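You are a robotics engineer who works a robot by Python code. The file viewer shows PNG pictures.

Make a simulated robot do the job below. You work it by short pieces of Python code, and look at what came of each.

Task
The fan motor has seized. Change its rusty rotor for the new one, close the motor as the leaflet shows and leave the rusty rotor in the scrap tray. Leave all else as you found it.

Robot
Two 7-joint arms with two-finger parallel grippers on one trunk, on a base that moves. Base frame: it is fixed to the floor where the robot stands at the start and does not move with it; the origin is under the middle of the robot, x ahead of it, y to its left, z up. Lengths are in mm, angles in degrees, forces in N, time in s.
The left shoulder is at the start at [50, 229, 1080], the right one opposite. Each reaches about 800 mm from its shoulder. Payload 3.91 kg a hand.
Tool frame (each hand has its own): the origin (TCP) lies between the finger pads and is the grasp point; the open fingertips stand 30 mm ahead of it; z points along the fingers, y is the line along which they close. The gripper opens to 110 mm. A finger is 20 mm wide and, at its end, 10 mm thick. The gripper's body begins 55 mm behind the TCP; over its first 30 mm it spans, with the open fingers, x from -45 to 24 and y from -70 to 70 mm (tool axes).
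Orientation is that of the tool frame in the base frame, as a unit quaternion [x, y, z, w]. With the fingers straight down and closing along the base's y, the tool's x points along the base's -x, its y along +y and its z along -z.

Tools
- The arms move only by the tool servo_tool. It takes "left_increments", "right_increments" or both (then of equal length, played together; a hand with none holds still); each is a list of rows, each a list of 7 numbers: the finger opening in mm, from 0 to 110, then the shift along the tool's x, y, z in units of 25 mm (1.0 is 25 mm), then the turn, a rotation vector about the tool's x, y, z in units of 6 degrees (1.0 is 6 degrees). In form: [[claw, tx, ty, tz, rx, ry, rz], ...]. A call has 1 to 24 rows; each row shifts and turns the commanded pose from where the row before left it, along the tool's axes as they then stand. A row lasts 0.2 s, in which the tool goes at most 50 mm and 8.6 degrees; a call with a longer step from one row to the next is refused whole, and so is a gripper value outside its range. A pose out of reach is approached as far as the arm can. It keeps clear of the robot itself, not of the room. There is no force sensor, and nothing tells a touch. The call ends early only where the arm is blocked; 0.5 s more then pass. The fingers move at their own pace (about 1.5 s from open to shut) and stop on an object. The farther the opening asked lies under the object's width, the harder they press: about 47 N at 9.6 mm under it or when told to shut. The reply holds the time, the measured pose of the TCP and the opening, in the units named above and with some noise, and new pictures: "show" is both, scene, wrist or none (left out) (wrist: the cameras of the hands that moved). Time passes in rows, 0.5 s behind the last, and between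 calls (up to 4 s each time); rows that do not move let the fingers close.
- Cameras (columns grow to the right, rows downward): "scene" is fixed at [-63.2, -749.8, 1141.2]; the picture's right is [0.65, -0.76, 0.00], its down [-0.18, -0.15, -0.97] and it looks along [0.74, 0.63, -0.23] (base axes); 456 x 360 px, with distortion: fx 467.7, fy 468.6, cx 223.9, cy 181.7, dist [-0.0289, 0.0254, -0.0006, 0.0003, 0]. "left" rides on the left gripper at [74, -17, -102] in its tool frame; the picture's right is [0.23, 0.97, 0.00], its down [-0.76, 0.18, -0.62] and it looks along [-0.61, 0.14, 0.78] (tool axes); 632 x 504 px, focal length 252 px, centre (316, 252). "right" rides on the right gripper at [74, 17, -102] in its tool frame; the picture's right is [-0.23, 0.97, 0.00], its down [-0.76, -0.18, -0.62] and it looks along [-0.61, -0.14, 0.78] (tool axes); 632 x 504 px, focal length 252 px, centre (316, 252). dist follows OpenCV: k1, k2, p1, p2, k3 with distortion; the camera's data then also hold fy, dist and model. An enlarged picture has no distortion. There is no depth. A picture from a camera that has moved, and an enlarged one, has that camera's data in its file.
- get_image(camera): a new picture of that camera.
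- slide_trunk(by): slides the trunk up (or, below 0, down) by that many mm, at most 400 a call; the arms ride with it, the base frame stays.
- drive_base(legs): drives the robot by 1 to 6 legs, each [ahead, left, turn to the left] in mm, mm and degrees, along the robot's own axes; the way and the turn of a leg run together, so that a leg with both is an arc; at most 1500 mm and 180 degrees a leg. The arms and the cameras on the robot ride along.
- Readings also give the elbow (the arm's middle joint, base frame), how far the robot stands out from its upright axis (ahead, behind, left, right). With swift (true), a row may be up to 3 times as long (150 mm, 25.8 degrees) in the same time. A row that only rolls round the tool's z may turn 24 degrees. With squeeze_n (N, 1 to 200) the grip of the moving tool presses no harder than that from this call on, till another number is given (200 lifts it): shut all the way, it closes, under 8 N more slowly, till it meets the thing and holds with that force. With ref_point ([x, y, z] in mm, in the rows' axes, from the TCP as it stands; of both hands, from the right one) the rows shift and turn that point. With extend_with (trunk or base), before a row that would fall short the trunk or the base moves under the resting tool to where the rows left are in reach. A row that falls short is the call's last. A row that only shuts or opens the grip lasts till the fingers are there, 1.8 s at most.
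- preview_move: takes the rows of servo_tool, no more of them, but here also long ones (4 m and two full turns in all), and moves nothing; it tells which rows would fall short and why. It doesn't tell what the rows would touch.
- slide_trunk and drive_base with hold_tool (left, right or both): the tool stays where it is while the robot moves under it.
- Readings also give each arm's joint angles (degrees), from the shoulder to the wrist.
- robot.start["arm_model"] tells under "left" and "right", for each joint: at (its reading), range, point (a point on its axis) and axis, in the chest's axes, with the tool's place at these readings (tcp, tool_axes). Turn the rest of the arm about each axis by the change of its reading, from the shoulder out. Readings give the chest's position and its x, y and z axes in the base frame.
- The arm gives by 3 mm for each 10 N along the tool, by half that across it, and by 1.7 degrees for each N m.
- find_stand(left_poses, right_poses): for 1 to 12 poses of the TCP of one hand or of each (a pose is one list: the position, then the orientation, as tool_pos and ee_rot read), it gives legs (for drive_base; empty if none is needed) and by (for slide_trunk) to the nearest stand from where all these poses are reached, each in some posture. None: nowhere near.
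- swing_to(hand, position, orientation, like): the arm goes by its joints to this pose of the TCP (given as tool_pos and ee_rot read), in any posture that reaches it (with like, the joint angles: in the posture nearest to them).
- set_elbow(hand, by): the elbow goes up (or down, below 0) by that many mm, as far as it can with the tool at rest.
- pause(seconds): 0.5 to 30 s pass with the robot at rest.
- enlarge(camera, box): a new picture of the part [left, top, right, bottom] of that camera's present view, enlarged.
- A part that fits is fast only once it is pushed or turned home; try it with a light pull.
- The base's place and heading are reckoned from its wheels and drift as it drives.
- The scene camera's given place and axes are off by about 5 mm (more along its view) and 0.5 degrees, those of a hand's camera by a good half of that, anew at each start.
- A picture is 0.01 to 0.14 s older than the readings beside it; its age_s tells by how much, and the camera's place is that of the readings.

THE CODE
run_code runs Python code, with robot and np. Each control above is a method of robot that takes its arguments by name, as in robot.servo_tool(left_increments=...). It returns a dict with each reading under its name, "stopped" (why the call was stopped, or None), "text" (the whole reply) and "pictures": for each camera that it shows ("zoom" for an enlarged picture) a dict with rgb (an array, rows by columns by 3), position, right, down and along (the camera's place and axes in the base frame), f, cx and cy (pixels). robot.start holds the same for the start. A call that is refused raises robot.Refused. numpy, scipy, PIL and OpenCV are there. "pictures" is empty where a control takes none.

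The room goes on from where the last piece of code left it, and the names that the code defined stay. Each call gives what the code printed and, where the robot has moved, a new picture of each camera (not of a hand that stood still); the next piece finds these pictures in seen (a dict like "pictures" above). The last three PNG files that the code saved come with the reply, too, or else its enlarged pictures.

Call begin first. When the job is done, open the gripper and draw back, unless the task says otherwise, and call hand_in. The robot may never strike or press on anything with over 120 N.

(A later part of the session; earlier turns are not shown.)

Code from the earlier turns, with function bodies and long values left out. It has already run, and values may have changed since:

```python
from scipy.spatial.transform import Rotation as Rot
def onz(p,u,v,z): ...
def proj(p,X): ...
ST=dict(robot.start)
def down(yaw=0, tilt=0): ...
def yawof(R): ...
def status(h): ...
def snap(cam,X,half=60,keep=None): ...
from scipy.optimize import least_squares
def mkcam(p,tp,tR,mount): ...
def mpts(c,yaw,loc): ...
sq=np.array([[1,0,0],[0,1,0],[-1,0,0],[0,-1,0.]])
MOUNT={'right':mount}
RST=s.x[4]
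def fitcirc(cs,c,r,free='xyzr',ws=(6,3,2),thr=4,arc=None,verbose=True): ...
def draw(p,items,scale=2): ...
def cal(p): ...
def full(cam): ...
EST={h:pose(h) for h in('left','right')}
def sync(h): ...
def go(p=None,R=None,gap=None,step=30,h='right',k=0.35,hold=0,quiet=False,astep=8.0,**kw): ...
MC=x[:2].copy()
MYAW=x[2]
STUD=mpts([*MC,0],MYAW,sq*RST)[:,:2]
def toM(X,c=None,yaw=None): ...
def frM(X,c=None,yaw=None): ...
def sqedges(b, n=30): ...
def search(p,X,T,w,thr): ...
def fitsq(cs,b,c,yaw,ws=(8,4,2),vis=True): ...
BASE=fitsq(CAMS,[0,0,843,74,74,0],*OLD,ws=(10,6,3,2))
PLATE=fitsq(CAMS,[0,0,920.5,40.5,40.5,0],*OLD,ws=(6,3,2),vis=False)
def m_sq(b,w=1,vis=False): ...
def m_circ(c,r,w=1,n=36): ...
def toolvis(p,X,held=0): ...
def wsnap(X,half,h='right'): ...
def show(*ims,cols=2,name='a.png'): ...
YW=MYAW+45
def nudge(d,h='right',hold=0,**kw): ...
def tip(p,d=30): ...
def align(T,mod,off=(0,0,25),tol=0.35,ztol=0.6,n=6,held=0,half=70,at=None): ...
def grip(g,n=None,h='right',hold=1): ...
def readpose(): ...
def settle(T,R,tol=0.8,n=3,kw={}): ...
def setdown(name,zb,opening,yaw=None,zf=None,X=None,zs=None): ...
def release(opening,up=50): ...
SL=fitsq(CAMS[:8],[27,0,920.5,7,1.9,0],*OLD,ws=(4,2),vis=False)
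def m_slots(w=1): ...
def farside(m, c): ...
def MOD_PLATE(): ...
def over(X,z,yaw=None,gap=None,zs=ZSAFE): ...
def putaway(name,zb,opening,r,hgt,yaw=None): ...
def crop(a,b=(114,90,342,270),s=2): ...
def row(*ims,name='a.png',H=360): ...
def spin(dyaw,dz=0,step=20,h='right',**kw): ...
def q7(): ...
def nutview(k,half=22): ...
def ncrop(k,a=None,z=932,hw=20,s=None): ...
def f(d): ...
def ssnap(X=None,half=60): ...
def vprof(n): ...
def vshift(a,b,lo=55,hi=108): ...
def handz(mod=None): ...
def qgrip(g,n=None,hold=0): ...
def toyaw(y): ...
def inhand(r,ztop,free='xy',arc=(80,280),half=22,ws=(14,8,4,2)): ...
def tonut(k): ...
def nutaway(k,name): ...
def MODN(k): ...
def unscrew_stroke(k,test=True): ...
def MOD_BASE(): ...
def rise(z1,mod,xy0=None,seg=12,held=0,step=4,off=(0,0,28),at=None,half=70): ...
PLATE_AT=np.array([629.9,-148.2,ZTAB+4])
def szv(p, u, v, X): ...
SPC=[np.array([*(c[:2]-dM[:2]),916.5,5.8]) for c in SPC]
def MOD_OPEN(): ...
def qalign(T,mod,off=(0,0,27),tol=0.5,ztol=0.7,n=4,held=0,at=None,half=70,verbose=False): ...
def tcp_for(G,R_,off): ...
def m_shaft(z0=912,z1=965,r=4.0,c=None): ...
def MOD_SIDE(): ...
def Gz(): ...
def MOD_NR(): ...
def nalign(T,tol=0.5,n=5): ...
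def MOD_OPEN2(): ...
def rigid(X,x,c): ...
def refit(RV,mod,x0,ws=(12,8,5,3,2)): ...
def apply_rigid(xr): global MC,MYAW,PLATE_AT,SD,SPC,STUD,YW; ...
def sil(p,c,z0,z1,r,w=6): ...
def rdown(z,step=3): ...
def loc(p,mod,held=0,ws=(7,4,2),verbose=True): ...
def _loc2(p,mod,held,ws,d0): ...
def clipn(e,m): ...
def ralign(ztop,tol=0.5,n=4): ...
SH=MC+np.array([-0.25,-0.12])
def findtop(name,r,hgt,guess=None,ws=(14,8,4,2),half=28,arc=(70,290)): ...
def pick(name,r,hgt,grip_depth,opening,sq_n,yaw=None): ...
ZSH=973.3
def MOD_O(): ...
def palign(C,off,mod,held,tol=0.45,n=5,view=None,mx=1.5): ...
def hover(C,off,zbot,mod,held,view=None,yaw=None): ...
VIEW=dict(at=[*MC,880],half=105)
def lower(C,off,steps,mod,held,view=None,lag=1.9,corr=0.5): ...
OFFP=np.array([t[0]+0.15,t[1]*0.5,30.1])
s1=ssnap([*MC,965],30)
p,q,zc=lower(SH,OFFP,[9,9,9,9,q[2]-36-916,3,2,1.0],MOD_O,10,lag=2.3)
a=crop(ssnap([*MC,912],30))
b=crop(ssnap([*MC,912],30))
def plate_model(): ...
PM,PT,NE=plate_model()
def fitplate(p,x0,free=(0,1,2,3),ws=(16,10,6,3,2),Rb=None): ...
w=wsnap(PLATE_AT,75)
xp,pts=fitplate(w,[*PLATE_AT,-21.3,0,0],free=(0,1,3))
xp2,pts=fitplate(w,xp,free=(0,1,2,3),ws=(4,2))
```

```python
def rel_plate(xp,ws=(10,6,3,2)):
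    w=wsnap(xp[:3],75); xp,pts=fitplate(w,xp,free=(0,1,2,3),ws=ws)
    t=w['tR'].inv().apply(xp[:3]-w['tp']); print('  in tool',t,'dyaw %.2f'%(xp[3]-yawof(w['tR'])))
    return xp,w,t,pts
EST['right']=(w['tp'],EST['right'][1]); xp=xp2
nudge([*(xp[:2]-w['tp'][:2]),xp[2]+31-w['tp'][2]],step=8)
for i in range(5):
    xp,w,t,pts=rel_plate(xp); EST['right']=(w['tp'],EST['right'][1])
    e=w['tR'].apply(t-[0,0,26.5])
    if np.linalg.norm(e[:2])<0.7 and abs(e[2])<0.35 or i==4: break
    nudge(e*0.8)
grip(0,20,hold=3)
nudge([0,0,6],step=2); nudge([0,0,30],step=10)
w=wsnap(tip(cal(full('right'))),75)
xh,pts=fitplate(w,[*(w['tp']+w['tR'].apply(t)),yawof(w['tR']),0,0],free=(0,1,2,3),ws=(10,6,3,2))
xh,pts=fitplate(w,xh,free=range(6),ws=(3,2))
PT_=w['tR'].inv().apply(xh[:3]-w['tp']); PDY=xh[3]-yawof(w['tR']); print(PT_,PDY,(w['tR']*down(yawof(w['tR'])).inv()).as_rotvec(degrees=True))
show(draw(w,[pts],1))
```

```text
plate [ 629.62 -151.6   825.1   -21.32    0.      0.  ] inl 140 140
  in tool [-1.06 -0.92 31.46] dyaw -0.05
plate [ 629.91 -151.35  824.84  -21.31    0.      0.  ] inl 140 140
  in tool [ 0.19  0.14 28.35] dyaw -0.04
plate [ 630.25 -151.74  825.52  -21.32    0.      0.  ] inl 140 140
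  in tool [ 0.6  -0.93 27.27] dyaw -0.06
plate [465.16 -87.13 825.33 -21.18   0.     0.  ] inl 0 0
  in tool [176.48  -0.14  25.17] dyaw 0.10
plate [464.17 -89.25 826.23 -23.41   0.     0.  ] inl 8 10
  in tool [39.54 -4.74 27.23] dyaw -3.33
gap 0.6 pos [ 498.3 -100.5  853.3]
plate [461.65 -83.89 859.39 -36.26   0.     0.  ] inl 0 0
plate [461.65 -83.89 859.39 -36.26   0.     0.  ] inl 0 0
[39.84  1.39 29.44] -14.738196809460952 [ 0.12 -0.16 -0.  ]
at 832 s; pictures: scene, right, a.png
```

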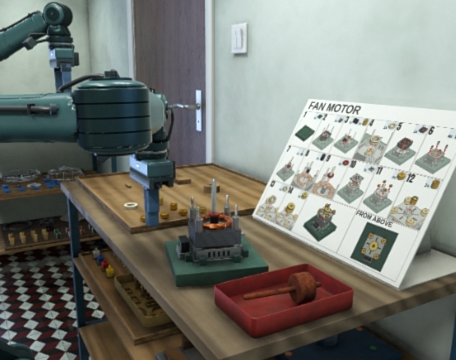

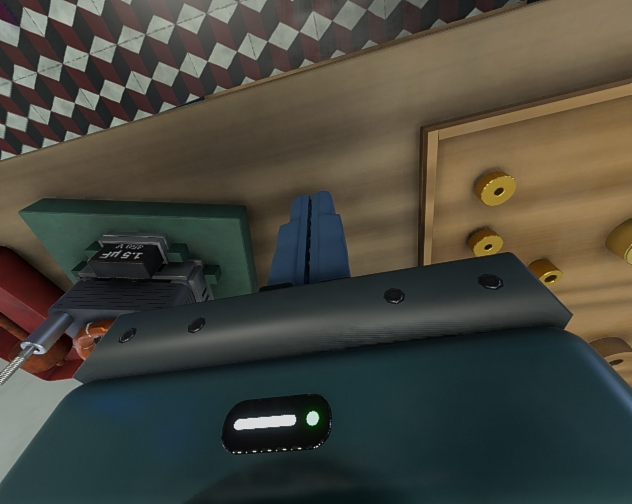

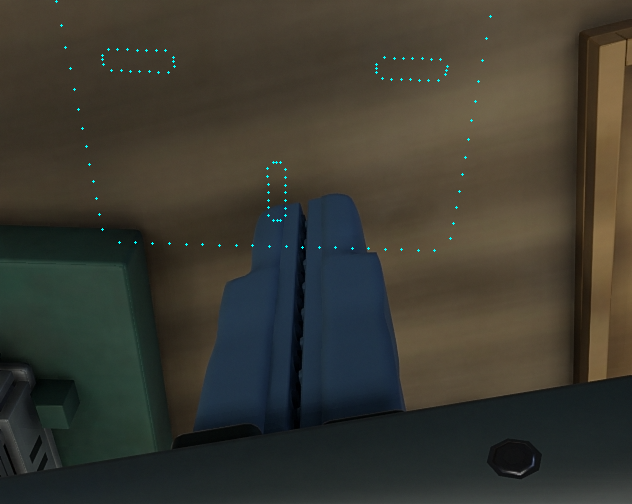

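```python
sync('right'); status('right')
_nudge=nudge
def nudge(d,h='right',hold=0,**kw):
    d=np.array(d,float)
    assert np.all(np.isfinite(d)) and np.linalg.norm(d[:2])<=kw.pop('maxlat',5.0), 'sideways nudge too long: %s'%d
    return _nudge(d,h,hold,**kw)
nudge([0,0,150],step=20)
go([MC[0]+10,MC[1]+40,1060],down(-21),gap=100,hold=1)
w=cal(full('right')); w['gap']=100
wz=wsnap([MC[0]+20,MC[1]+30,850],150)
row(draw(wz,[m[0] for m in MOD_OPEN2()],1),ssnap([*MC,890],120),H=504)
```

```text
right pos [497.4 -99.6 888.6] yaw -21.6 z [0.002, 0.002, -1.0] gap 0.6 q [93.4, 46.4, -94.7, 113.0, 91.3, -86.9, 66.5] t 832.4
go [ 526.24 -216.28 1060.  ] err [ 1.36 -1.42 -1.2 ] rot [0.29 0.3  0.13] gap 99.7 q7 40.4
at 836 s; pictures: scene, right, a.png
```

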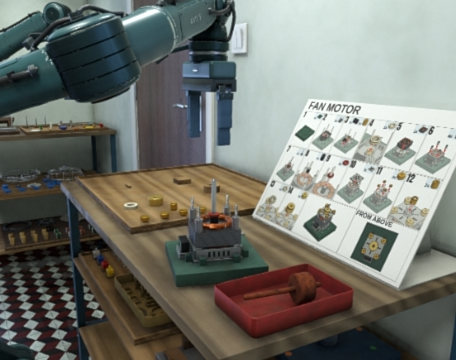

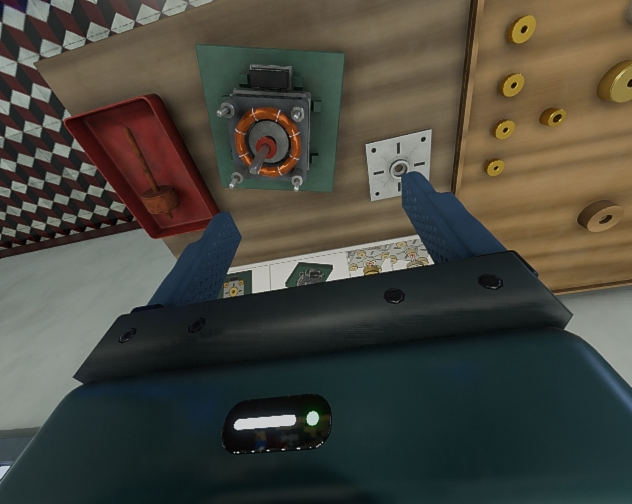

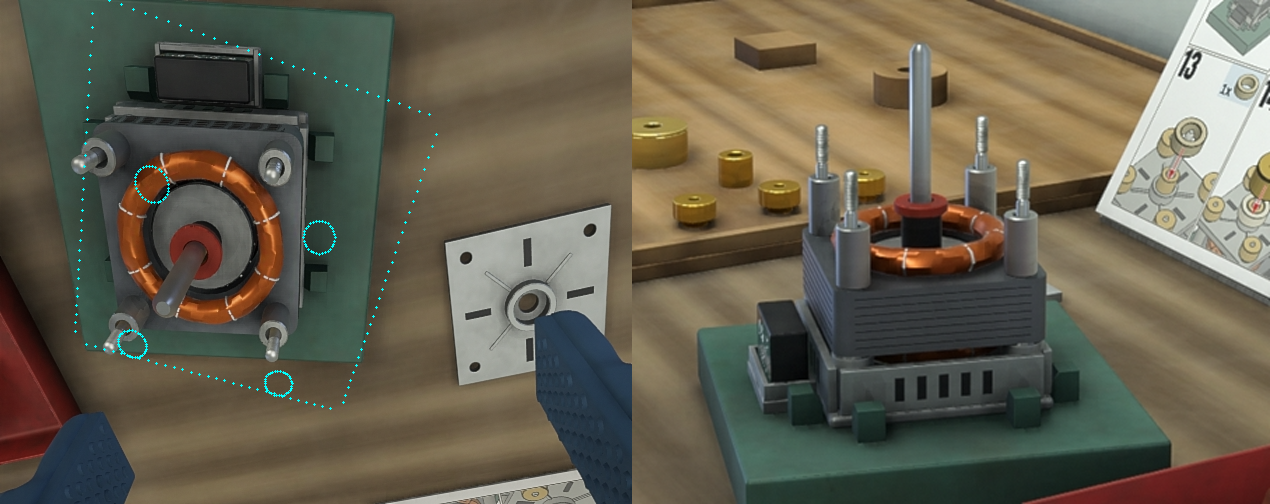

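```python
HOME=(MC.copy(),MYAW)
pts=np.array([onz(wz,u,v,916.5) for u,v in [(100,157),(274,167),(122,330),(273,331)]])
c=pts.mean(0)[:2]; ang=np.degrees(np.arctan2(*(pts[:,:2]-c).T[::-1])); dy=((ang-MYAW+45)%90-45); print(c-MC,dy)
def move_motor(xr):
    global MC,MYAW,YW,STUD,SPC,SH,VIEW
    c=MC.copy()
    SPC=[np.array([*rigid(s_[:3],xr,c),s_[3]]) for s_ in SPC]; SH=rigid([*SH,0],xr,c)[:2]
    MC=c+xr[:2]; MYAW+=xr[2]; YW=MYAW+45; STUD=mpts([*MC,0],MYAW,sq*RST)[:,:2]; VIEW=dict(at=[*MC,880],half=105)
move_motor(np.array([*(c-MC),dy.mean()]))
RV=[]
for yw in (YW-90,YW+80,YW):
    if yw>YW: go([*MC,1020],down(YW),quiet=True)
    go([*MC,1020],down(yw),hold=2,quiet=True); RV.append(wsnap([*MC,875],115))
xs=[refit([p],MOD_BASE(),[0,0,0]) for p in RV]
xs2=[refit([p],MOD_OPEN2()[1:],[0,0,0],ws=(6,4,2)) for p in RV]
show(*[draw(p,[m[0] for m in MOD_OPEN2()],1) for p in RV[1:3]])
```

```text
[-17.68   0.96] [12.96 13.48 14.21 14.83]
[ 0.43 -0.51 -0.04] 71 0.9859154929577465
[-0.23 -0.95 -0.26] 51 1.0
[-0.53 -0.58 -0.26] 51 1.0
[ 0.79 -0.45 -0.19] 122 0.48360655737704916
[ 0.43 -0.42 -0.19] 118 0.5508474576271186
[-0.02 -0.31 -0.19] 115 0.5043478260869565
at 846 s; pictures: scene, right, a.png
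```

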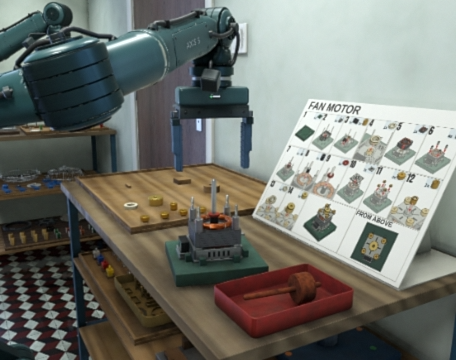

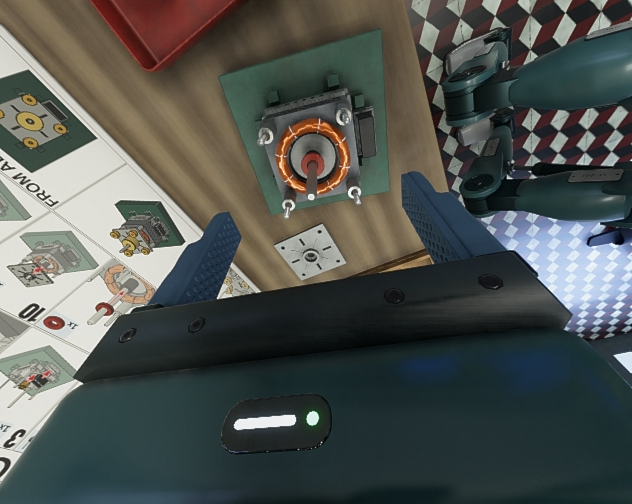

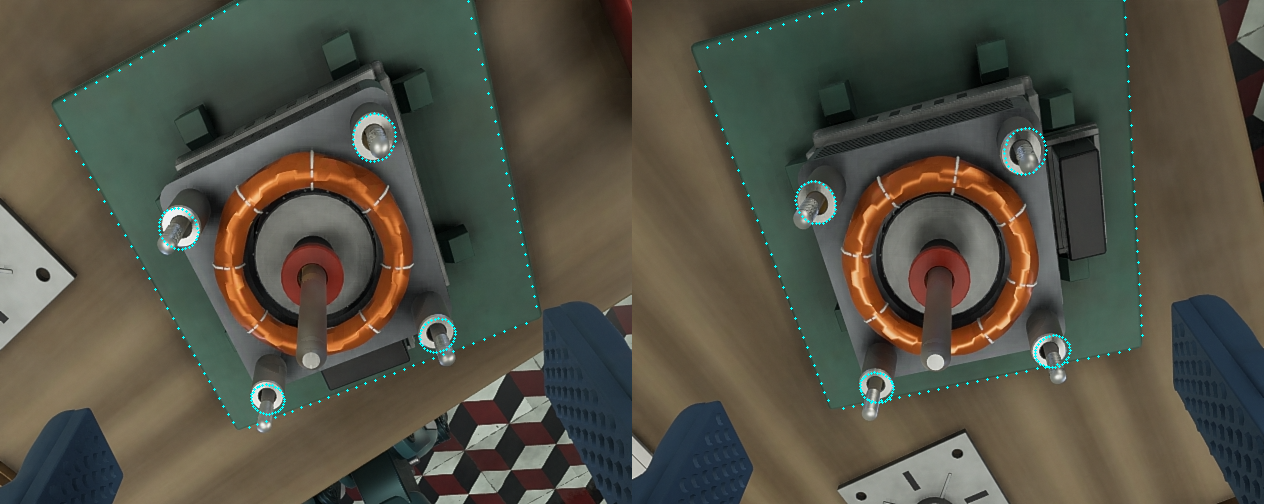

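```python
move_motor(np.mean(xs,0)); print(MC,YW)
OV3=[]
for yw in (YW,YW-90,YW-180,YW-90,YW,YW+90,YW):
    go([*MC,1012],down(yw),hold=2,quiet=True)
    pw=loc(wsnap([*MC,858],128),MOD_BASE(),verbose=True)
    z=snap('right',[*MC,925],62); q=mkcam(z,pw['tp'],pw['tR'],MOUNT['right']); q['tp'],q['tR'],q['gap']=pw['tp'],pw['tR'],100; OV3.append(q)
EST['right']=(pw['tp'],EST['right'][1])
def axisfit(views,c,z0,z1,r,w=6):
    A=[];b=[]
    for q in views:
        o,rr,n=sil(q,c,z0,z1,r,w)
        if abs(rr-r)<0.3: A.append(n[:2]); b.append(o)
    A=np.array(A);b=np.array(b); d=np.linalg.lstsq(A,b,rcond=None)[0]
    return d,len(b),(A@d-b).std()
for k in range(4): print('stud',k,axisfit(OV3,STUD[k],924,932,2.45))
for z0 in (920,955): print('shaft',z0,axisfit(OV3,MC,z0,z0+12,3.9))
SP2=[fitcirc(OV3,c[:3],c[3],free='xy',ws=(5,3,2)) for c in SPC]; print([s_[:2]-q for s_,q in zip(SP2,STUD)])
show(draw(OV3[0],[*SP2]+[[*q,935] for q in STUD],1))
```

```text
[ 498.45 -256.  ] 53.287253307630394
loc tp [ 497.16 -256.54 1012.09] vs reading [ 0.46 -0.05  0.29] inl 57 / 58 tilt [0.25 0.2 ]
loc tp [ 497.79 -255.95 1012.14] vs reading [ 0.59  0.16 -0.24] inl 73 / 79 tilt [ 0.06 -0.04]
loc tp [ 497.82 -256.66 1012.34] vs reading [-0.14 -0.15  0.73] inl 77 / 80 tilt [0.06 0.15]
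loc tp [ 497.42 -255.34 1012.22] vs reading [-0.41  0.21 -0.08] inl 79 / 80 tilt [ 0.17 -0.17]
loc tp [ 498.09 -256.17 1012.83] vs reading [ 0.65  0.09 -0.27] inl 57 / 58 tilt [-0.02 -0.15]
loc tp [ 497.26 -256.15 1012.81] vs reading [0.48 0.71 0.53] inl 58 / 59 tilt [-0.16 -0.09]
loc tp [ 498.11 -256.09 1012.27] vs reading [ 0.23 -0.08  0.15] inl 58 / 59 tilt [-0.17  0.13]
stud 0 (array([ 0.4 , -0.11]), 4, np.float64(0.08621965925672458))
stud 1 (array([ 0.78, -0.15]), 7, np.float64(0.12417339084713935))
stud 2 (array([ 0.48, -0.23]), 6, np.float64(0.19585569879141784))
stud 3 (array([ 0.36, -0.01]), 7, np.float64(0.10128919990956678))
shaft 920 (array([ 0.99, -0.31]), 7, np.float64(0.06343204933862669))
shaft 955 (array([ 1.  , -0.32]), 7, np.float64(0.06774601723124858))
circle [ 541.27 -249.89  916.5     5.8 ] n 444 inl 0.63
circle [ 493.13 -213.05  916.5     5.8 ] n 415 inl 0.50
circle [ 456.25 -262.04  916.5     5.8 ] n 395 inl 0.52
circle [ 505.09 -298.88  916.5     5.8 ] n 414 inl 0.67
[array([-0.66, -0.23]), array([ 1.02, -0.53]), array([1.29, 0.3 ]), array([0.31, 0.61])]
at 864 s; pictures: scene, right, a.png
```

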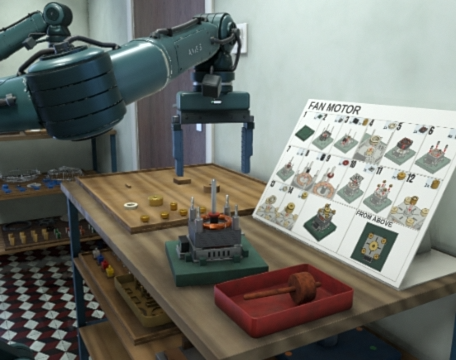

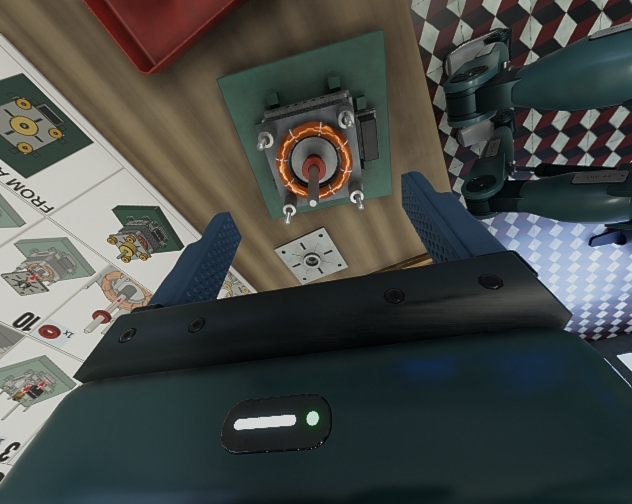

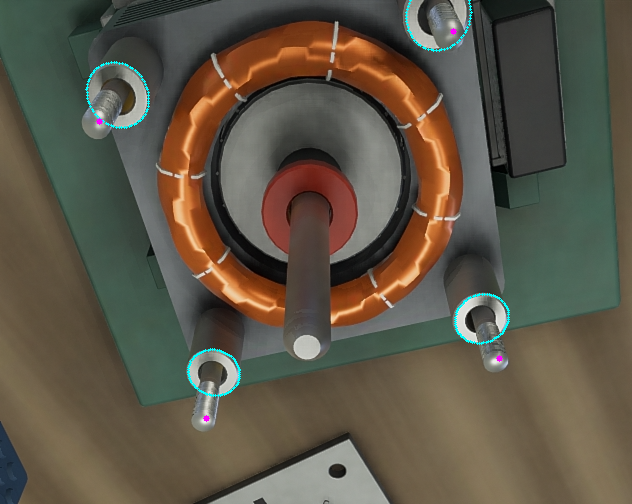

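```python
SH=MC+np.array([1.0,-0.31]); bw=frM(BASE[:3])
MC=MC+np.array([0.5,-0.13]); MYAW-=0.1; YW=MYAW+45; STUD=mpts([*MC,0],MYAW,sq*RST)[:,:2]; BASE[:3]=toM(bw); BASE[5]+=0.1
SPC=[np.array([*(q+(s_[:2]-q)*0),916.5,5.6]) for s_,q in zip(SP2,STUD)]; VIEW=dict(at=[*MC,880],half=105)
def fitplate(p,x0,free=(0,1,2,3),ws=(10,6,3,2)):
    x=np.array(x0,float); free=list(free)
    def Rm(x): return Rot.from_rotvec([x[4],x[5],0],degrees=True)*Rot.from_euler('z',x[3],degrees=True)
    for w in ws:
        X=Rm(x).apply(PM)+x[:3]; T=Rm(x).apply(PT)
        q,n,ok=search(p,X,T,w,2.5); ok&=toolvis(p,X)
        out=X-x[:3]; nrm=np.cross(T,[0,0,1]); nrm*=np.sign((nrm*out).sum(1))[:,None]
        near=((p['position']-X)*nrm).sum(1)>2; near[NE:]=False; ok&=~near
        assert ok.sum()>60,'plate not seen'
        def f(y):
            z=x.copy(); z[free]=y
            e=((proj(p,(Rm(z).apply(PM)+z[:3])[ok])-q[ok])*n[ok]).sum(1)
            return np.r_[e,(y-np.array(x0)[free])*0.1]
        s=least_squares(f,x[free],loss='cauchy',f_scale=max(0.7,w/4)); x[free]=s.x
    inl=(np.abs(s.fun[:-len(free)])<0.8).sum(); print('plate',x,'inl',inl,ok.sum())
    assert inl>90 and np.abs(x[:3]-np.array(x0)[:3]).max()<4,'poor plate fit'
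    return x,Rm(x).apply(PM)+x[:3]
PLATE_AT=np.array([630.2,-151.6,825.0])
over(PLATE_AT,885,yaw=-21.3,gap=94)
xp,w,t,pts=rel_plate([*PLATE_AT,-21.3,0,0])
EST['right']=(w['tp'],EST['right'][1])
nudge([*(xp[:2]-w['tp'][:2]),xp[2]+31-w['tp'][2]],step=8)
for i in range(5):
    xp,w,t,pts=rel_plate(xp); EST['right']=(w['tp'],EST['right'][1])
    e=w['tR'].apply(t-[0,0,26.6])
    if np.linalg.norm(e[:2])<0.8 and abs(e[2])<0.4 or i==4: break
    nudge([*clipn(e[:2]*0.7,1.5),np.clip(e[2]*0.85,-4.5,2)])
show(draw(w,[pts],1))
```

```text
plate [ 629.62 -152.04  825.47  -21.32    0.      0.  ] inl 140 140
  in tool [-0.76 -0.64 59.71] dyaw -0.39
plate [ 629.35 -151.37  825.1   -21.39    0.      0.  ] inl 140 140
  in tool [ 0.16 -0.85 31.92] dyaw -0.42
plate [ 629.34 -151.92  825.28  -21.37    0.      0.  ] inl 140 140
  in tool [ 0.37  0.5  27.03] dyaw -0.42
plate [ 630.16 -152.35  825.03  -21.34    0.      0.  ] inl 140 140
  in tool [ 0.02 -0.77 27.11] dyaw -0.38
plate [ 630.51 -151.63  825.31  -21.34    0.      0.  ] inl 140 140
  in tool [ 0.41  0.45 27.1 ] dyaw -0.41
plate [ 630.15 -151.88  824.67  -21.36    0.      0.  ] inl 140 140
  in tool [ 0.37  0.55 26.09] dyaw -0.40
at 872 s; pictures: scene, right, a.png
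```

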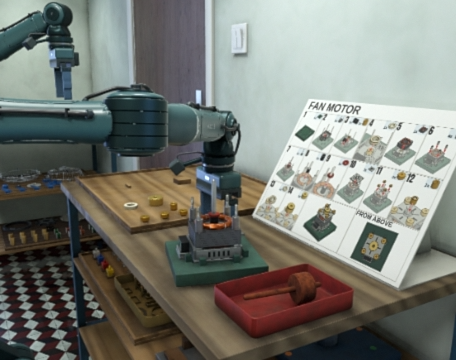

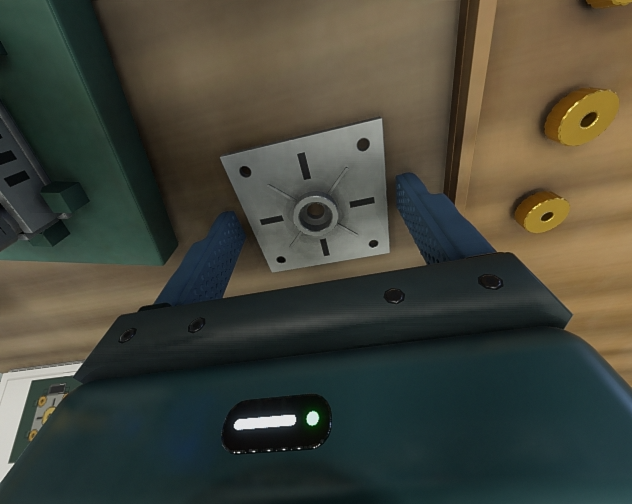

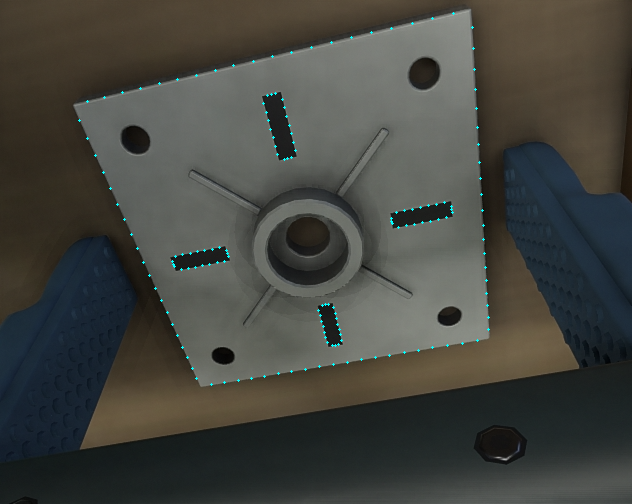

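```python
g=grip(0,20,hold=3); assert abs(g-81.8)<1
nudge([0,0,6],step=2); nudge([0,0,30],step=10)
w=wsnap(tip(cal(full('right'))),75)
xh,pts=fitplate(w,[*(w['tp']+w['tR'].apply([t[0],0,t[2]])),yawof(w['tR']),0,0],free=(0,1,2,3))
xh,pts=fitplate(w,xh,free=range(6),ws=(3,2))
PT_=w['tR'].inv().apply(xh[:3]-w['tp']); PDY=xh[3]-yawof(w['tR']); print(PT_,PDY,(w['tR']*down(yawof(w['tR'])).inv()).as_rotvec(degrees=True))
OFFP=PT_+[0,0,4]
def m_studs(z0=922,z1=932):
    p,R_=EST['right']; o=p+R_.apply(MOUNT['right'][0]); X=[]
    for c in STUD:
        d=c-o[:2]; d/=np.linalg.norm(d); n=np.array([-d[1],d[0]])
        X+=[[*(c+s_*2.45*n),z] for s_ in(1,-1) for z in np.linspace(z0,z1,5)]
    X=np.array(X); return (X,np.tile([0,0,1.],(len(X),1)),1,False)
def MOD_B(): return MOD_BASE()+[m_studs()]
VB=dict(at=[*MC,858],half=128)
p,q=hover(MC*0.6+SH*0.4,OFFP,ZSH+4,MOD_B,42,view=VB,yaw=YW-PDY)
print('yaw err',yawof(p['tR'])+PDY-YW,(p['tR']*down(yawof(p['tR'])).inv()).as_rotvec(degrees=True))
row(draw(p,[m[0] for m in MOD_B()],1),ssnap([*MC,955],70),H=440)
```

```text
gap 82.2 pos [ 629.9 -151.3  851. ]
plate [ 629.01 -152.82  862.12  -21.29    0.      0.  ] inl 128 128
plate [ 629.01 -152.83  862.07  -21.28   -0.     -0.17] inl 128 128
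[-0.09 -0.13 26.11] -0.10217121312660637 [ 0.03 -0.06 -0.  ]
 z 986.6 e [ 0.75 -1.13] inl 42 43
 z 986.1 e [-0.24  0.09] inl 46 47
 z 977.1 e [-0.5   0.21] inl 49 50
 z 977.1 e [-0.49  0.18] inl 49 50
 z 976.8 e [-0.53  0.29] inl 49 50
 z 976.7 e [-0.51  0.3 ] inl 49 50
 z 976.2 e [ 0.07 -0.38] inl 49 50
yaw err 0.333631383333163 [ 0.02 -0.19  0.  ]
at 883 s; pictures: scene, right, a.png
```

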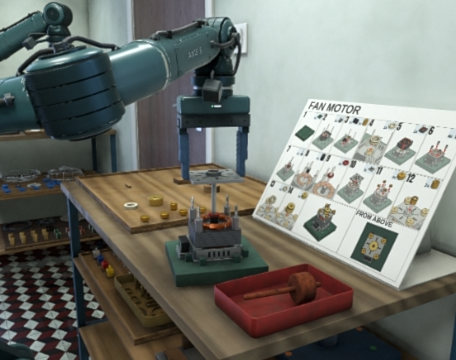

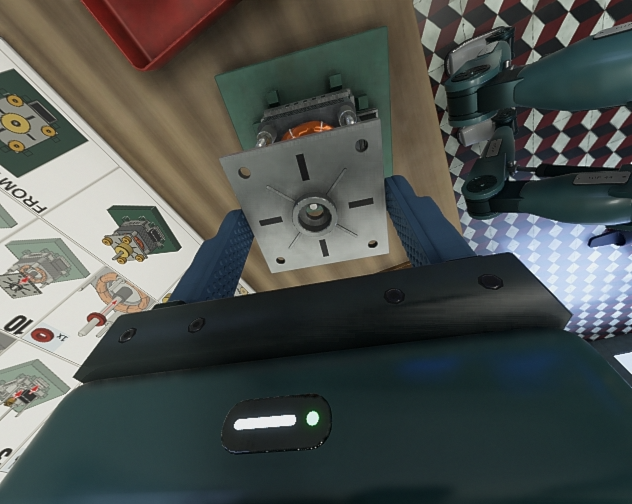

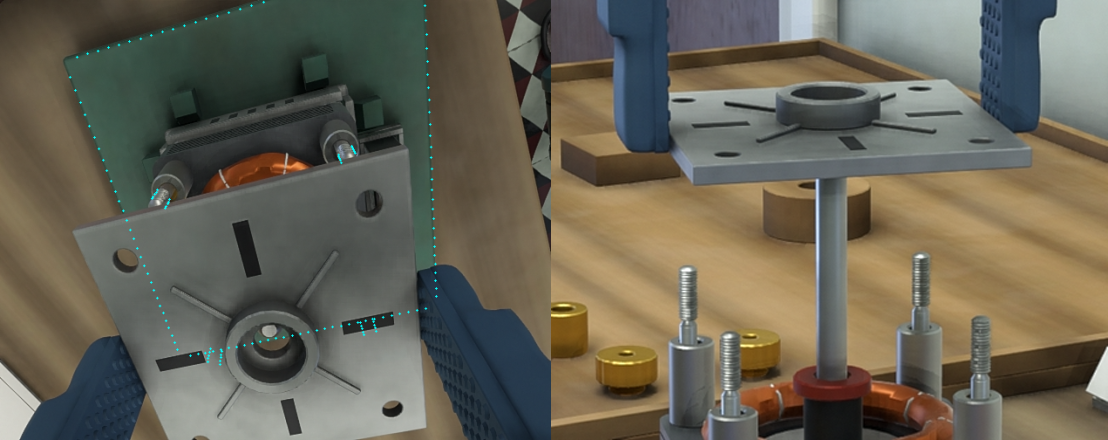

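```python
spin(-0.3)
p,q,zc=lower(MC*0.6+SH*0.4,OFFP,[3,3,3,4,7,8,q[2]-28-939.5],MOD_B,42,view=VB,lag=2.3)
p,q=palign(MC,OFFP,MOD_B,42,view=VB,tol=0.4)
print('yaw err',yawof(p['tR'])+PDY-YW,(p['tR']*down(yawof(p['tR'])).inv()).as_rotvec(degrees=True))
row(wsnap([*MC,938],62),ssnap([*MC,935],55),H=440)
```

```text
cmd 973.2 z 973.3 e [ 0.14 -0.37] inl 47 gap 82.2
 cmd 970.3 z 970.2 e [-0.13 -0.19] inl 48 gap 82.2
 cmd 967.2 z 967.0 e [ 0.07 -0.36] inl 49 gap 82.2
 cmd 963.2 z 963.7 e [ 0.01 -0.26] inl 44 gap 82.2
 cmd 956.3 z 955.9 e [0.64 0.04] inl 44 gap 82.2
 cmd 948.2 z 947.3 e [ 0.01 -0.45] inl 43 gap 82.2
 cmd 939.2 z 940.0 e [ 0.48 -0.04] inl 45 gap 82.2
 z 940.0 e [0.29 0.04] inl 45 46
yaw err -0.17478924734142964 [ 0.03 -0.17  0.  ]
at 891 s; pictures: scene, right, a.png
```

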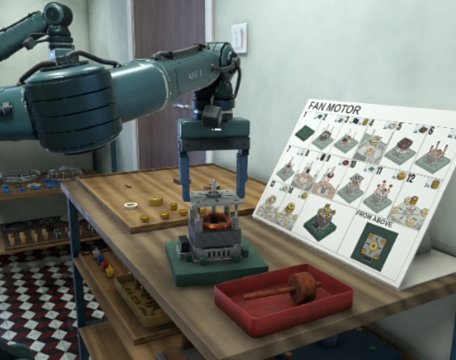

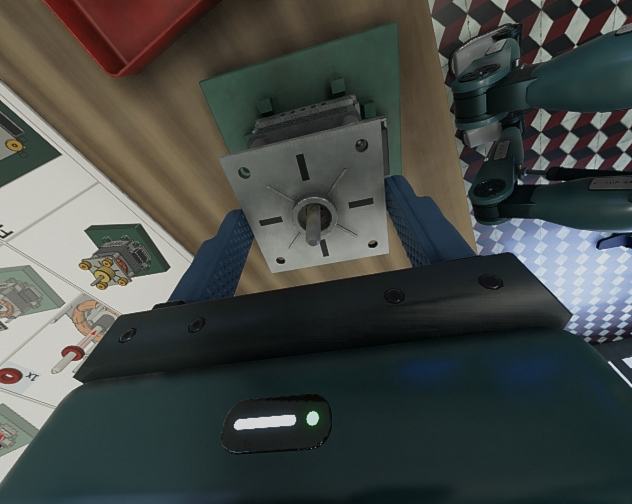

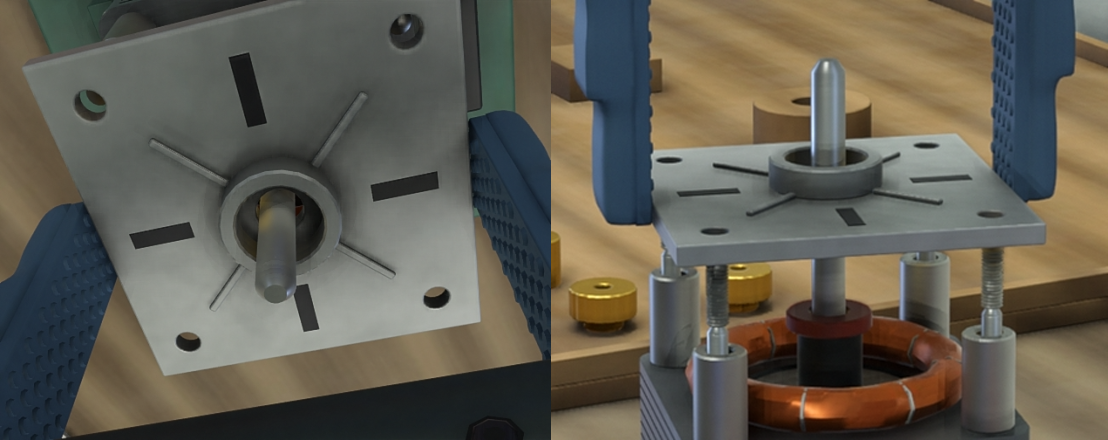

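```python
p,q,zc=lower(MC,OFFP,[2.5,2.5,2.5,2.5,3,3,3,2.5,1.5,1.2],MOD_B,42,view=VB,lag=2.0)
row(wsnap([*MC,922],62),ssnap([*MC,925],55),H=400)
```

```text
cmd 937.5 z 938.0 e [-0.01 -0.33] inl 43 gap 82.2
 cmd 935.2 z 934.3 e [-0.01 -0.36] inl 43 gap 82.2
 cmd 932.4 z 931.7 e [-0.1  -0.23] inl 43 gap 82.2
 cmd 929.7 z 929.3 e [ 0.02 -0.26] inl 46 gap 82.2
 cmd 926.6 z 926.4 e [0.27 0.25] inl 44 gap 82.2
 cmd 923.5 z 923.4 e [0.34 0.22] inl 46 gap 82.2
 cmd 920.5 z 920.7 e [-0.56 -0.44] inl 43 gap 82.2
 cmd 918.0 z 918.7 e [-0.56 -0.38] inl 43 gap 82.2
 cmd 916.7 z 917.1 e [-0.76 -0.25] inl 44 gap 82.2
 cmd 915.7 z 916.8 e [ 0.64 -0.34] inl 44 gap 82.2
at 898 s; pictures: scene, right, a.png
```

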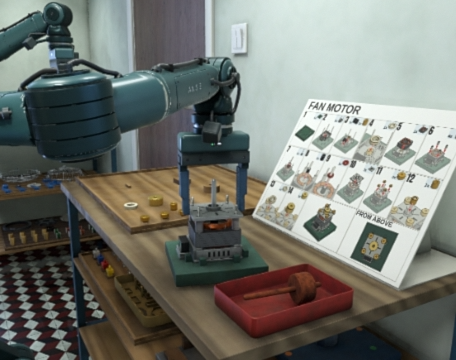

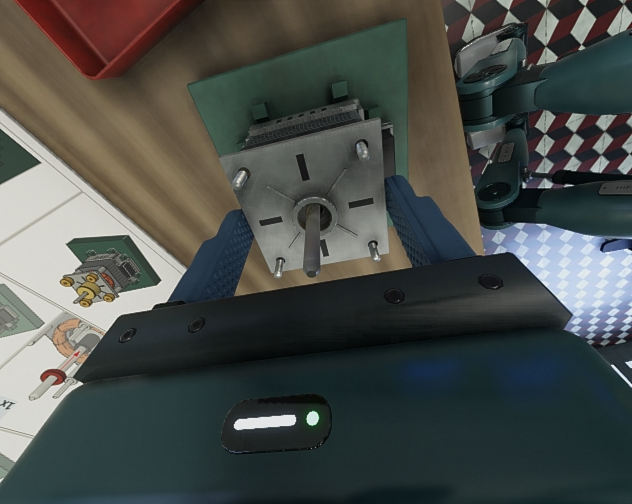

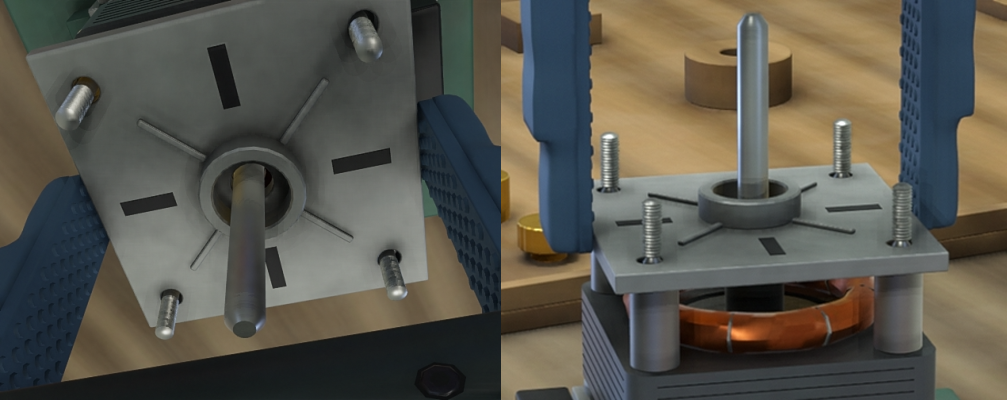

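```python
nudge([0,0,0.7]); grip(95,hold=2)
nudge([0,0,15],step=5); nudge([0,0,50],step=12)
OV4=[]; XP=[]
for yw in (YW,YW-90,YW-180,YW-90,YW,YW+90,YW):
    go([*MC,1012],down(yw),hold=2,quiet=True)
    pw=loc(wsnap([*MC,858],128),MOD_BASE(),verbose=False)
    z=snap('right',[*MC,925],66); q=mkcam(z,pw['tp'],pw['tR'],MOUNT['right']); q['tp'],q['tR'],q['gap']=pw['tp'],pw['tR'],95; OV4.append(q)
    XP.append(fitplate(q,[*MC,920.5,YW,0,0],free=(0,1,3),ws=(6,3,2))[0])
EST['right']=(pw['tp'],EST['right'][1])
XP=np.mean(XP,0); print('plate off',XP[:2]-MC,XP[3]-YW)
DS=[axisfit(OV4,STUD[k],925,932,2.45) for k in range(4)]; print(DS)
dsh=axisfit(OV4,MC,940,960,3.9); print('shaft',dsh)
show(OV4[0])
```

```text
gap 94.7 pos [ 497.2 -255.8  945.3]
plate [ 498.48 -255.8   920.5    53.04    0.      0.  ] inl 134 137
plate [ 497.77 -255.45  920.5    53.03    0.      0.  ] inl 130 135
plate [ 497.88 -256.19  920.5    53.13    0.      0.  ] inl 111 136
plate [ 497.9  -255.44  920.5    53.07    0.      0.  ] inl 131 135
plate [ 498.62 -255.7   920.5    53.08    0.      0.  ] inl 127 138
plate [ 497.99 -255.5   920.5    53.11    0.      0.  ] inl 126 138
plate [ 498.57 -255.74  920.5    53.14    0.      0.  ] inl 131 137
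plate off [-0.77  0.44] -0.10247943301563822
[(array([-0.19, -0.11]), 5, np.float64(0.04534140947506066)), (array([-0.02, -0.02]), 5, np.float64(0.01981320497676412)), (array([0.09, 0.19]), 5, np.float64(0.05022159676224208)), (array([1.44, 0.12]), 4, np.float64(0.05836566857928878))]
shaft (array([ 0.41, -0.07]), 7, np.float64(0.059126563155978806))
at 920 s; pictures: scene, right, a.png
```

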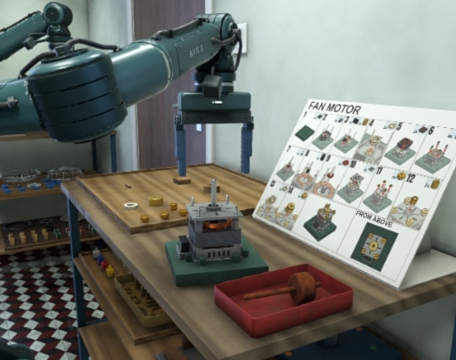

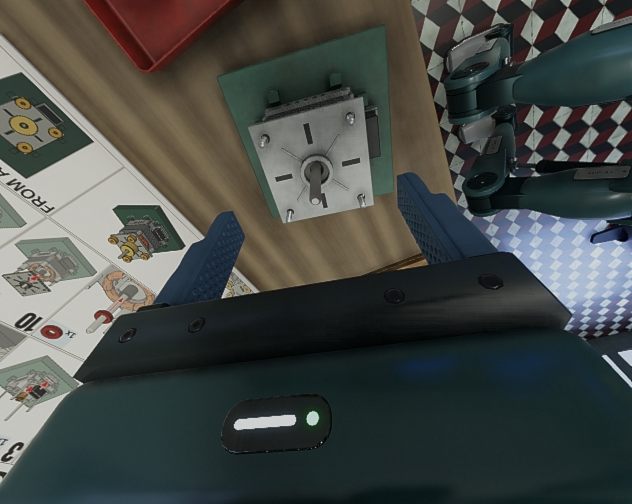

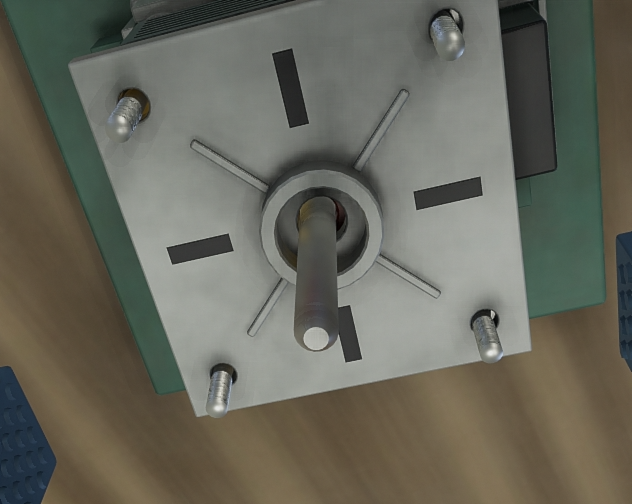

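```python
CT=MC+np.array([0.15,-0.03])
nudge([0,0,960-EST['right'][0][2]],step=12)
p,q=palign(CT,np.array([0,0,28.]),MOD_BASE,0,view=VB,tol=0.8)
nudge([0,0,918.5-q[2]],step=5)
p,q=palign(CT,np.array([0,0,28.]),MOD_BASE,0,view=VB,tol=0.3,n=7)
grip(0,6,hold=6)
p,q=palign(CT,np.array([0,0,28.]),MOD_BASE,0,view=VB,tol=10,n=1)
grip(95,20,hold=2)
nudge([0,0,15],step=5); nudge([0,0,50],step=12)
def platepos(yaws):
    XP=[];V_=[]
    for yw in yaws:
        go([*MC,1012],down(yw),hold=2,quiet=True)
        pw=loc(wsnap([*MC,858],128),MOD_BASE(),verbose=False)
        z=snap('right',[*MC,925],66); q=mkcam(z,pw['tp'],pw['tR'],MOUNT['right']); q['tp'],q['tR'],q['gap']=pw['tp'],pw['tR'],ST['right_finger_gap']; V_.append(q)
        XP.append(fitplate(q,[*MC,920.5,YW,0,0],free=(0,1,3),ws=(6,3,2))[0])
    EST['right']=(pw['tp'],EST['right'][1])
    return np.mean(XP,0),V_
XP,OV4=platepos((YW+90,YW,YW-90,YW-180,YW-90,YW))
print('plate off',XP[:2]-MC,XP[3]-YW)
DS=[axisfit(OV4,STUD[k],925,932,2.45) for k in range(4)]; print(DS)
dsh=axisfit(OV4,MC,940,960,3.9); print('shaft',dsh)
show(OV4[-1])
```

```text
z 931.1 e [-0.16 -0.29] inl 46 46
 z 918.9 e [-0.23 -0.25] inl 44 44
 z 919.1 e [-0.3  -0.31] inl 44 44
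 z 919.2 e [-0.18  1.07] inl 42 42
 z 919.2 e [-0.37 -0.24] inl 45 45
 z 919.2 e [-0.36 -0.26] inl 45 45
 z 919.2 e [-0.38 -0.29] inl 45 45
 z 918.9 e [0.33 0.41] inl 45 45
gap 82.0 pos [ 498.1 -257.2  946.7]
 z 919.0 e [0.5  0.33] inl 44 44
gap 94.9 pos [ 498.1 -257.2  946.7]
plate [ 498.54 -255.88  920.5    53.06    0.      0.  ] inl 120 138
plate [ 499.29 -256.19  920.5    53.16    0.      0.  ] inl 130 135
plate [ 498.48 -256.08  920.5    53.06    0.      0.  ] inl 132 135
plate [ 498.4  -256.58  920.5    53.05    0.      0.  ] inl 114 138
plate [ 498.42 -255.91  920.5    53.03    0.      0.  ] inl 132 136
plate [ 499.42 -256.18  920.5    53.06    0.      0.  ] inl 125 135
plate off [-0.19 -0.01] -0.11755004709250017
[(array([-0.18, -0.2 ]), 4, np.float64(0.07199621078704858)), (array([ 0.09, -0.09]), 4, np.float64(0.03940762595901678)), (array([0.16, 0.26]), 4, np.float64(0.057746407515151185)), (array([1.15, 0.02]), 3, np.float64(0.014703099319802515))]
shaft (array([ 0.43, -0.11]), 6, np.float64(0.07730764196251404))
at 949 s; pictures: scene, a.png
```

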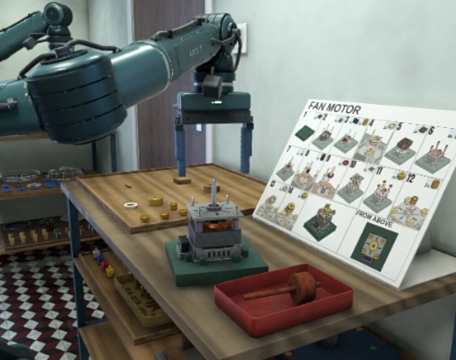

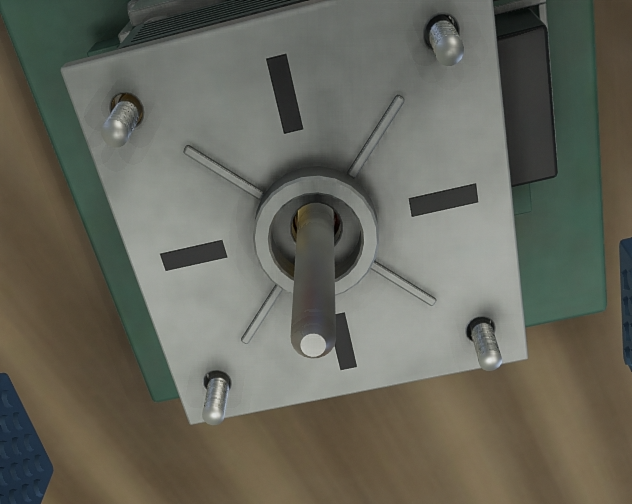

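```python
bw=frM(BASE[:3]); SH=MC+dsh[0]; STUD=STUD.copy()
MC=XP[:2].copy(); BASE[5]-=XP[3]-YW; MYAW+=XP[3]-YW; YW=MYAW+45; BASE[:3]=toM(bw)
NUTS_ON=[False]*4; NZ={k:0. for k in range(4)}
def MOD_PLATE():
    return [farside(m_sq(PLATE),MC),m_slots(),farside(m_sq(BASE,0.4,True),MC)]+[farside(m_circ([*q,933.5+NZ[k]],10.0),q) for k,q in enumerate(STUD) if NUTS_ON[k]]
VP=dict(at=[*MC,925],half=72)
def chk(p):
    assert p['inl']>=30 and p['inl']>0.55*p['n'] and np.abs(p['x'][:3]).max()<3,'poor fit %s %s %s'%(p['inl'],p['n'],p['x'])
    return p
_loc3=loc
def loc(p,mod,held=0,ws=(7,4,2),verbose=True): return chk(_loc3(p,mod,held,ws,verbose))
def goodyaw(k):
    # camera on the plate's side of the stud, so that the plate's marks are in view
    d=STUD[k]-MC; y=np.degrees(np.arctan2(d[1],d[0]))
    return (y-YW+180)%360-180+YW
print([goodyaw(k) for k in range(4)])
t,i0,i1=pick('n3',10.0,12.5,7.8,31,15)
OFFP=np.array([t[0],t[1]*0.5,t[2]+12.6])
k=2
p,q=hover(STUD[k],OFFP,935.5+3.5,MOD_PLATE,11,view=VP,yaw=YW)
s_=ssnap([*STUD[k],938],30)
print('part',sil(s_,STUD[k],q[2]+6,q[2]+10,10,5)[:2],'stud',sil(s_,STUD[k],924,932,2.45,5)[:2])
row(i1,crop(s_),wsnap([*STUD[k],938],22),H=330)
```

```text
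[np.float64(8.161986762916314), np.float64(97.94443347393224), np.float64(188.21273482894622), np.float64(-81.57014182764223)]
found [-0.65  0.14]
 e [ 1.07  0.19 -1.97]
 e [-0.51 -0.96  0.02]
 e [-0.55  0.44  0.25]
 e [-0.46  0.36  0.26]
gap 19.9 pos [562.7  -0.5 864. ]
top at tool z 22.72
in hand top [-0.34 -0.09 22.73] r 10.00
 z 977.7 e [-0.71 -1.8 ] inl 87 88
 z 978.0 e [ 0.27 -0.94] inl 82 87
 z 939.6 e [-0.06 -1.4 ] inl 57 64
 z 939.3 e [ 0.79 -0.69] inl 54 60
 z 939.5 e [0.38 0.2 ] inl 50 58
part (np.float64(1.0970661333029654), np.float64(9.801950912253313)) stud (np.float64(0.23432577142983688), np.float64(2.216140465997519))
at 968 s; pictures: scene, right, a.png
```

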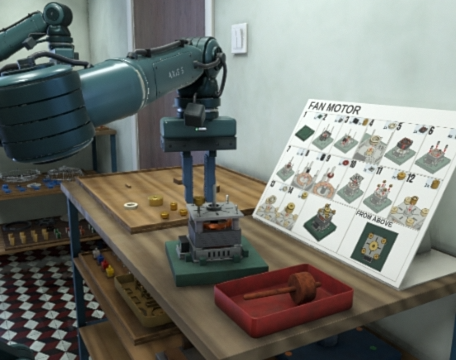

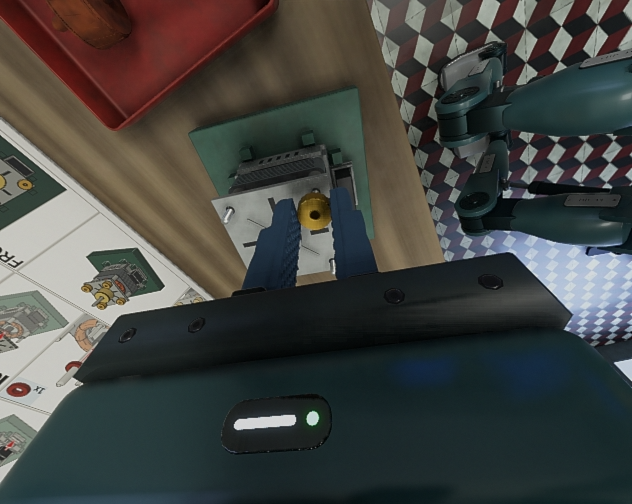

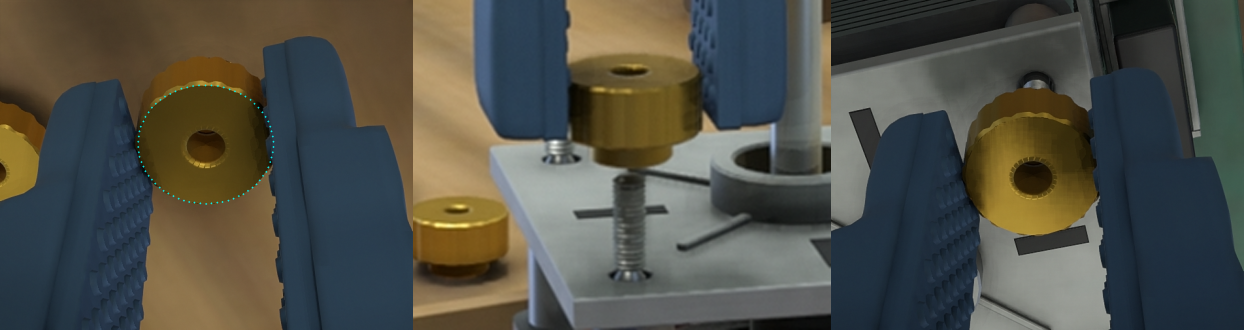

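```python
def scene_off(k,zb):
    s_=ssnap([*STUD[k],938],30)
    a=sil(s_,STUD[k],zb+0.8,zb+2.2,6.0,5); b=sil(s_,STUD[k],924,932,2.35,5)
    return a[0]-b[0],a[1],b[1],a[2],s_
nudge([0,0,2])
spin(q7()+160,step=20); print(q7(),yawof(EST['right'][1]))
p,q=palign(STUD[k],OFFP,MOD_PLATE,11,view=VP,tol=0.35)
o=scene_off(k,q[2]); print(o[:3])
row(crop(o[4]),wsnap([*STUD[k],938],22),H=330)
```

```text
-160.6 176.37923084447357
 z 941.6 e [0.94 2.14] inl 187 190
 z 941.8 e [0.23 1.21] inl 184 186
 z 941.6 e [-0.07 -0.23] inl 184 185
(np.float64(0.33194624844848675), np.float64(5.700687305521735), np.float64(2.2163554950113915))
at 972 s; pictures: scene, right, a.png
```

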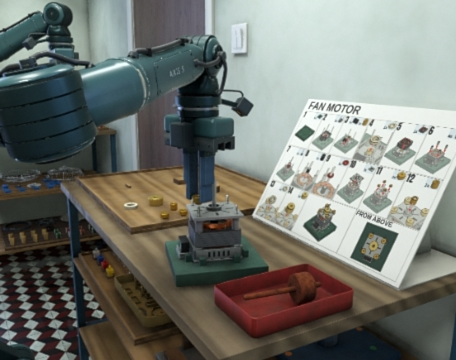

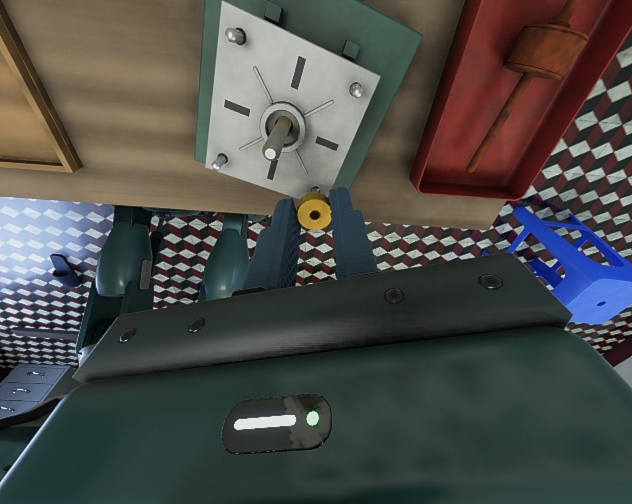

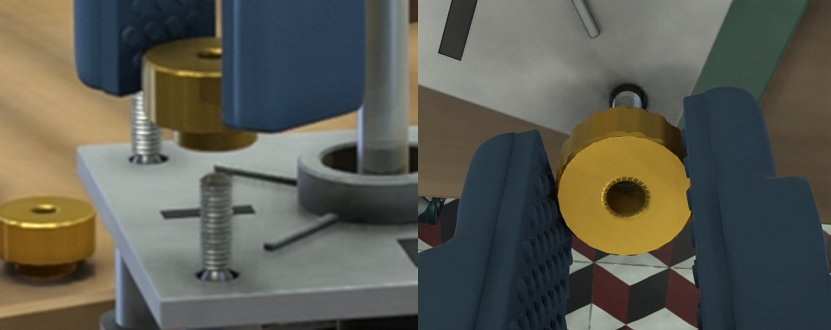

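```python
p,q,zc=lower(STUD[k],OFFP,[3,2.5,2,2,2.5,2.5,2,1.5,1.5,1.5],MOD_PLATE,11,view=VP,lag=1.7)
row(ncrop(k),wsnap([*STUD[k],935],22),H=300)
```

```text
cmd 938.6 z 938.4 e [-0.28 -1.82] inl 183 gap 19.9
 cmd 936.0 z 936.0 e [-0.17 -0.45] inl 182 gap 19.9
 cmd 934.0 z 933.3 e [0.44 0.2 ] inl 183 gap 19.9
 cmd 931.8 z 932.4 e [-0.01 -0.08] inl 178 gap 19.9
 cmd 929.5 z 930.1 e [-0.06 -0.15] inl 178 gap 19.9
 cmd 927.2 z 927.8 e [-0.01 -0.06] inl 178 gap 19.9
 cmd 925.4 z 926.2 e [-0.01 -0.07] inl 176 gap 19.9
 cmd 924.1 z 924.7 e [ 0.01 -0.19] inl 174 gap 19.9
 cmd 922.8 z 924.7 e [ 0.   -0.17] inl 176 gap 19.9
 lagging
at 978 s; pictures: scene, right, a.png
```

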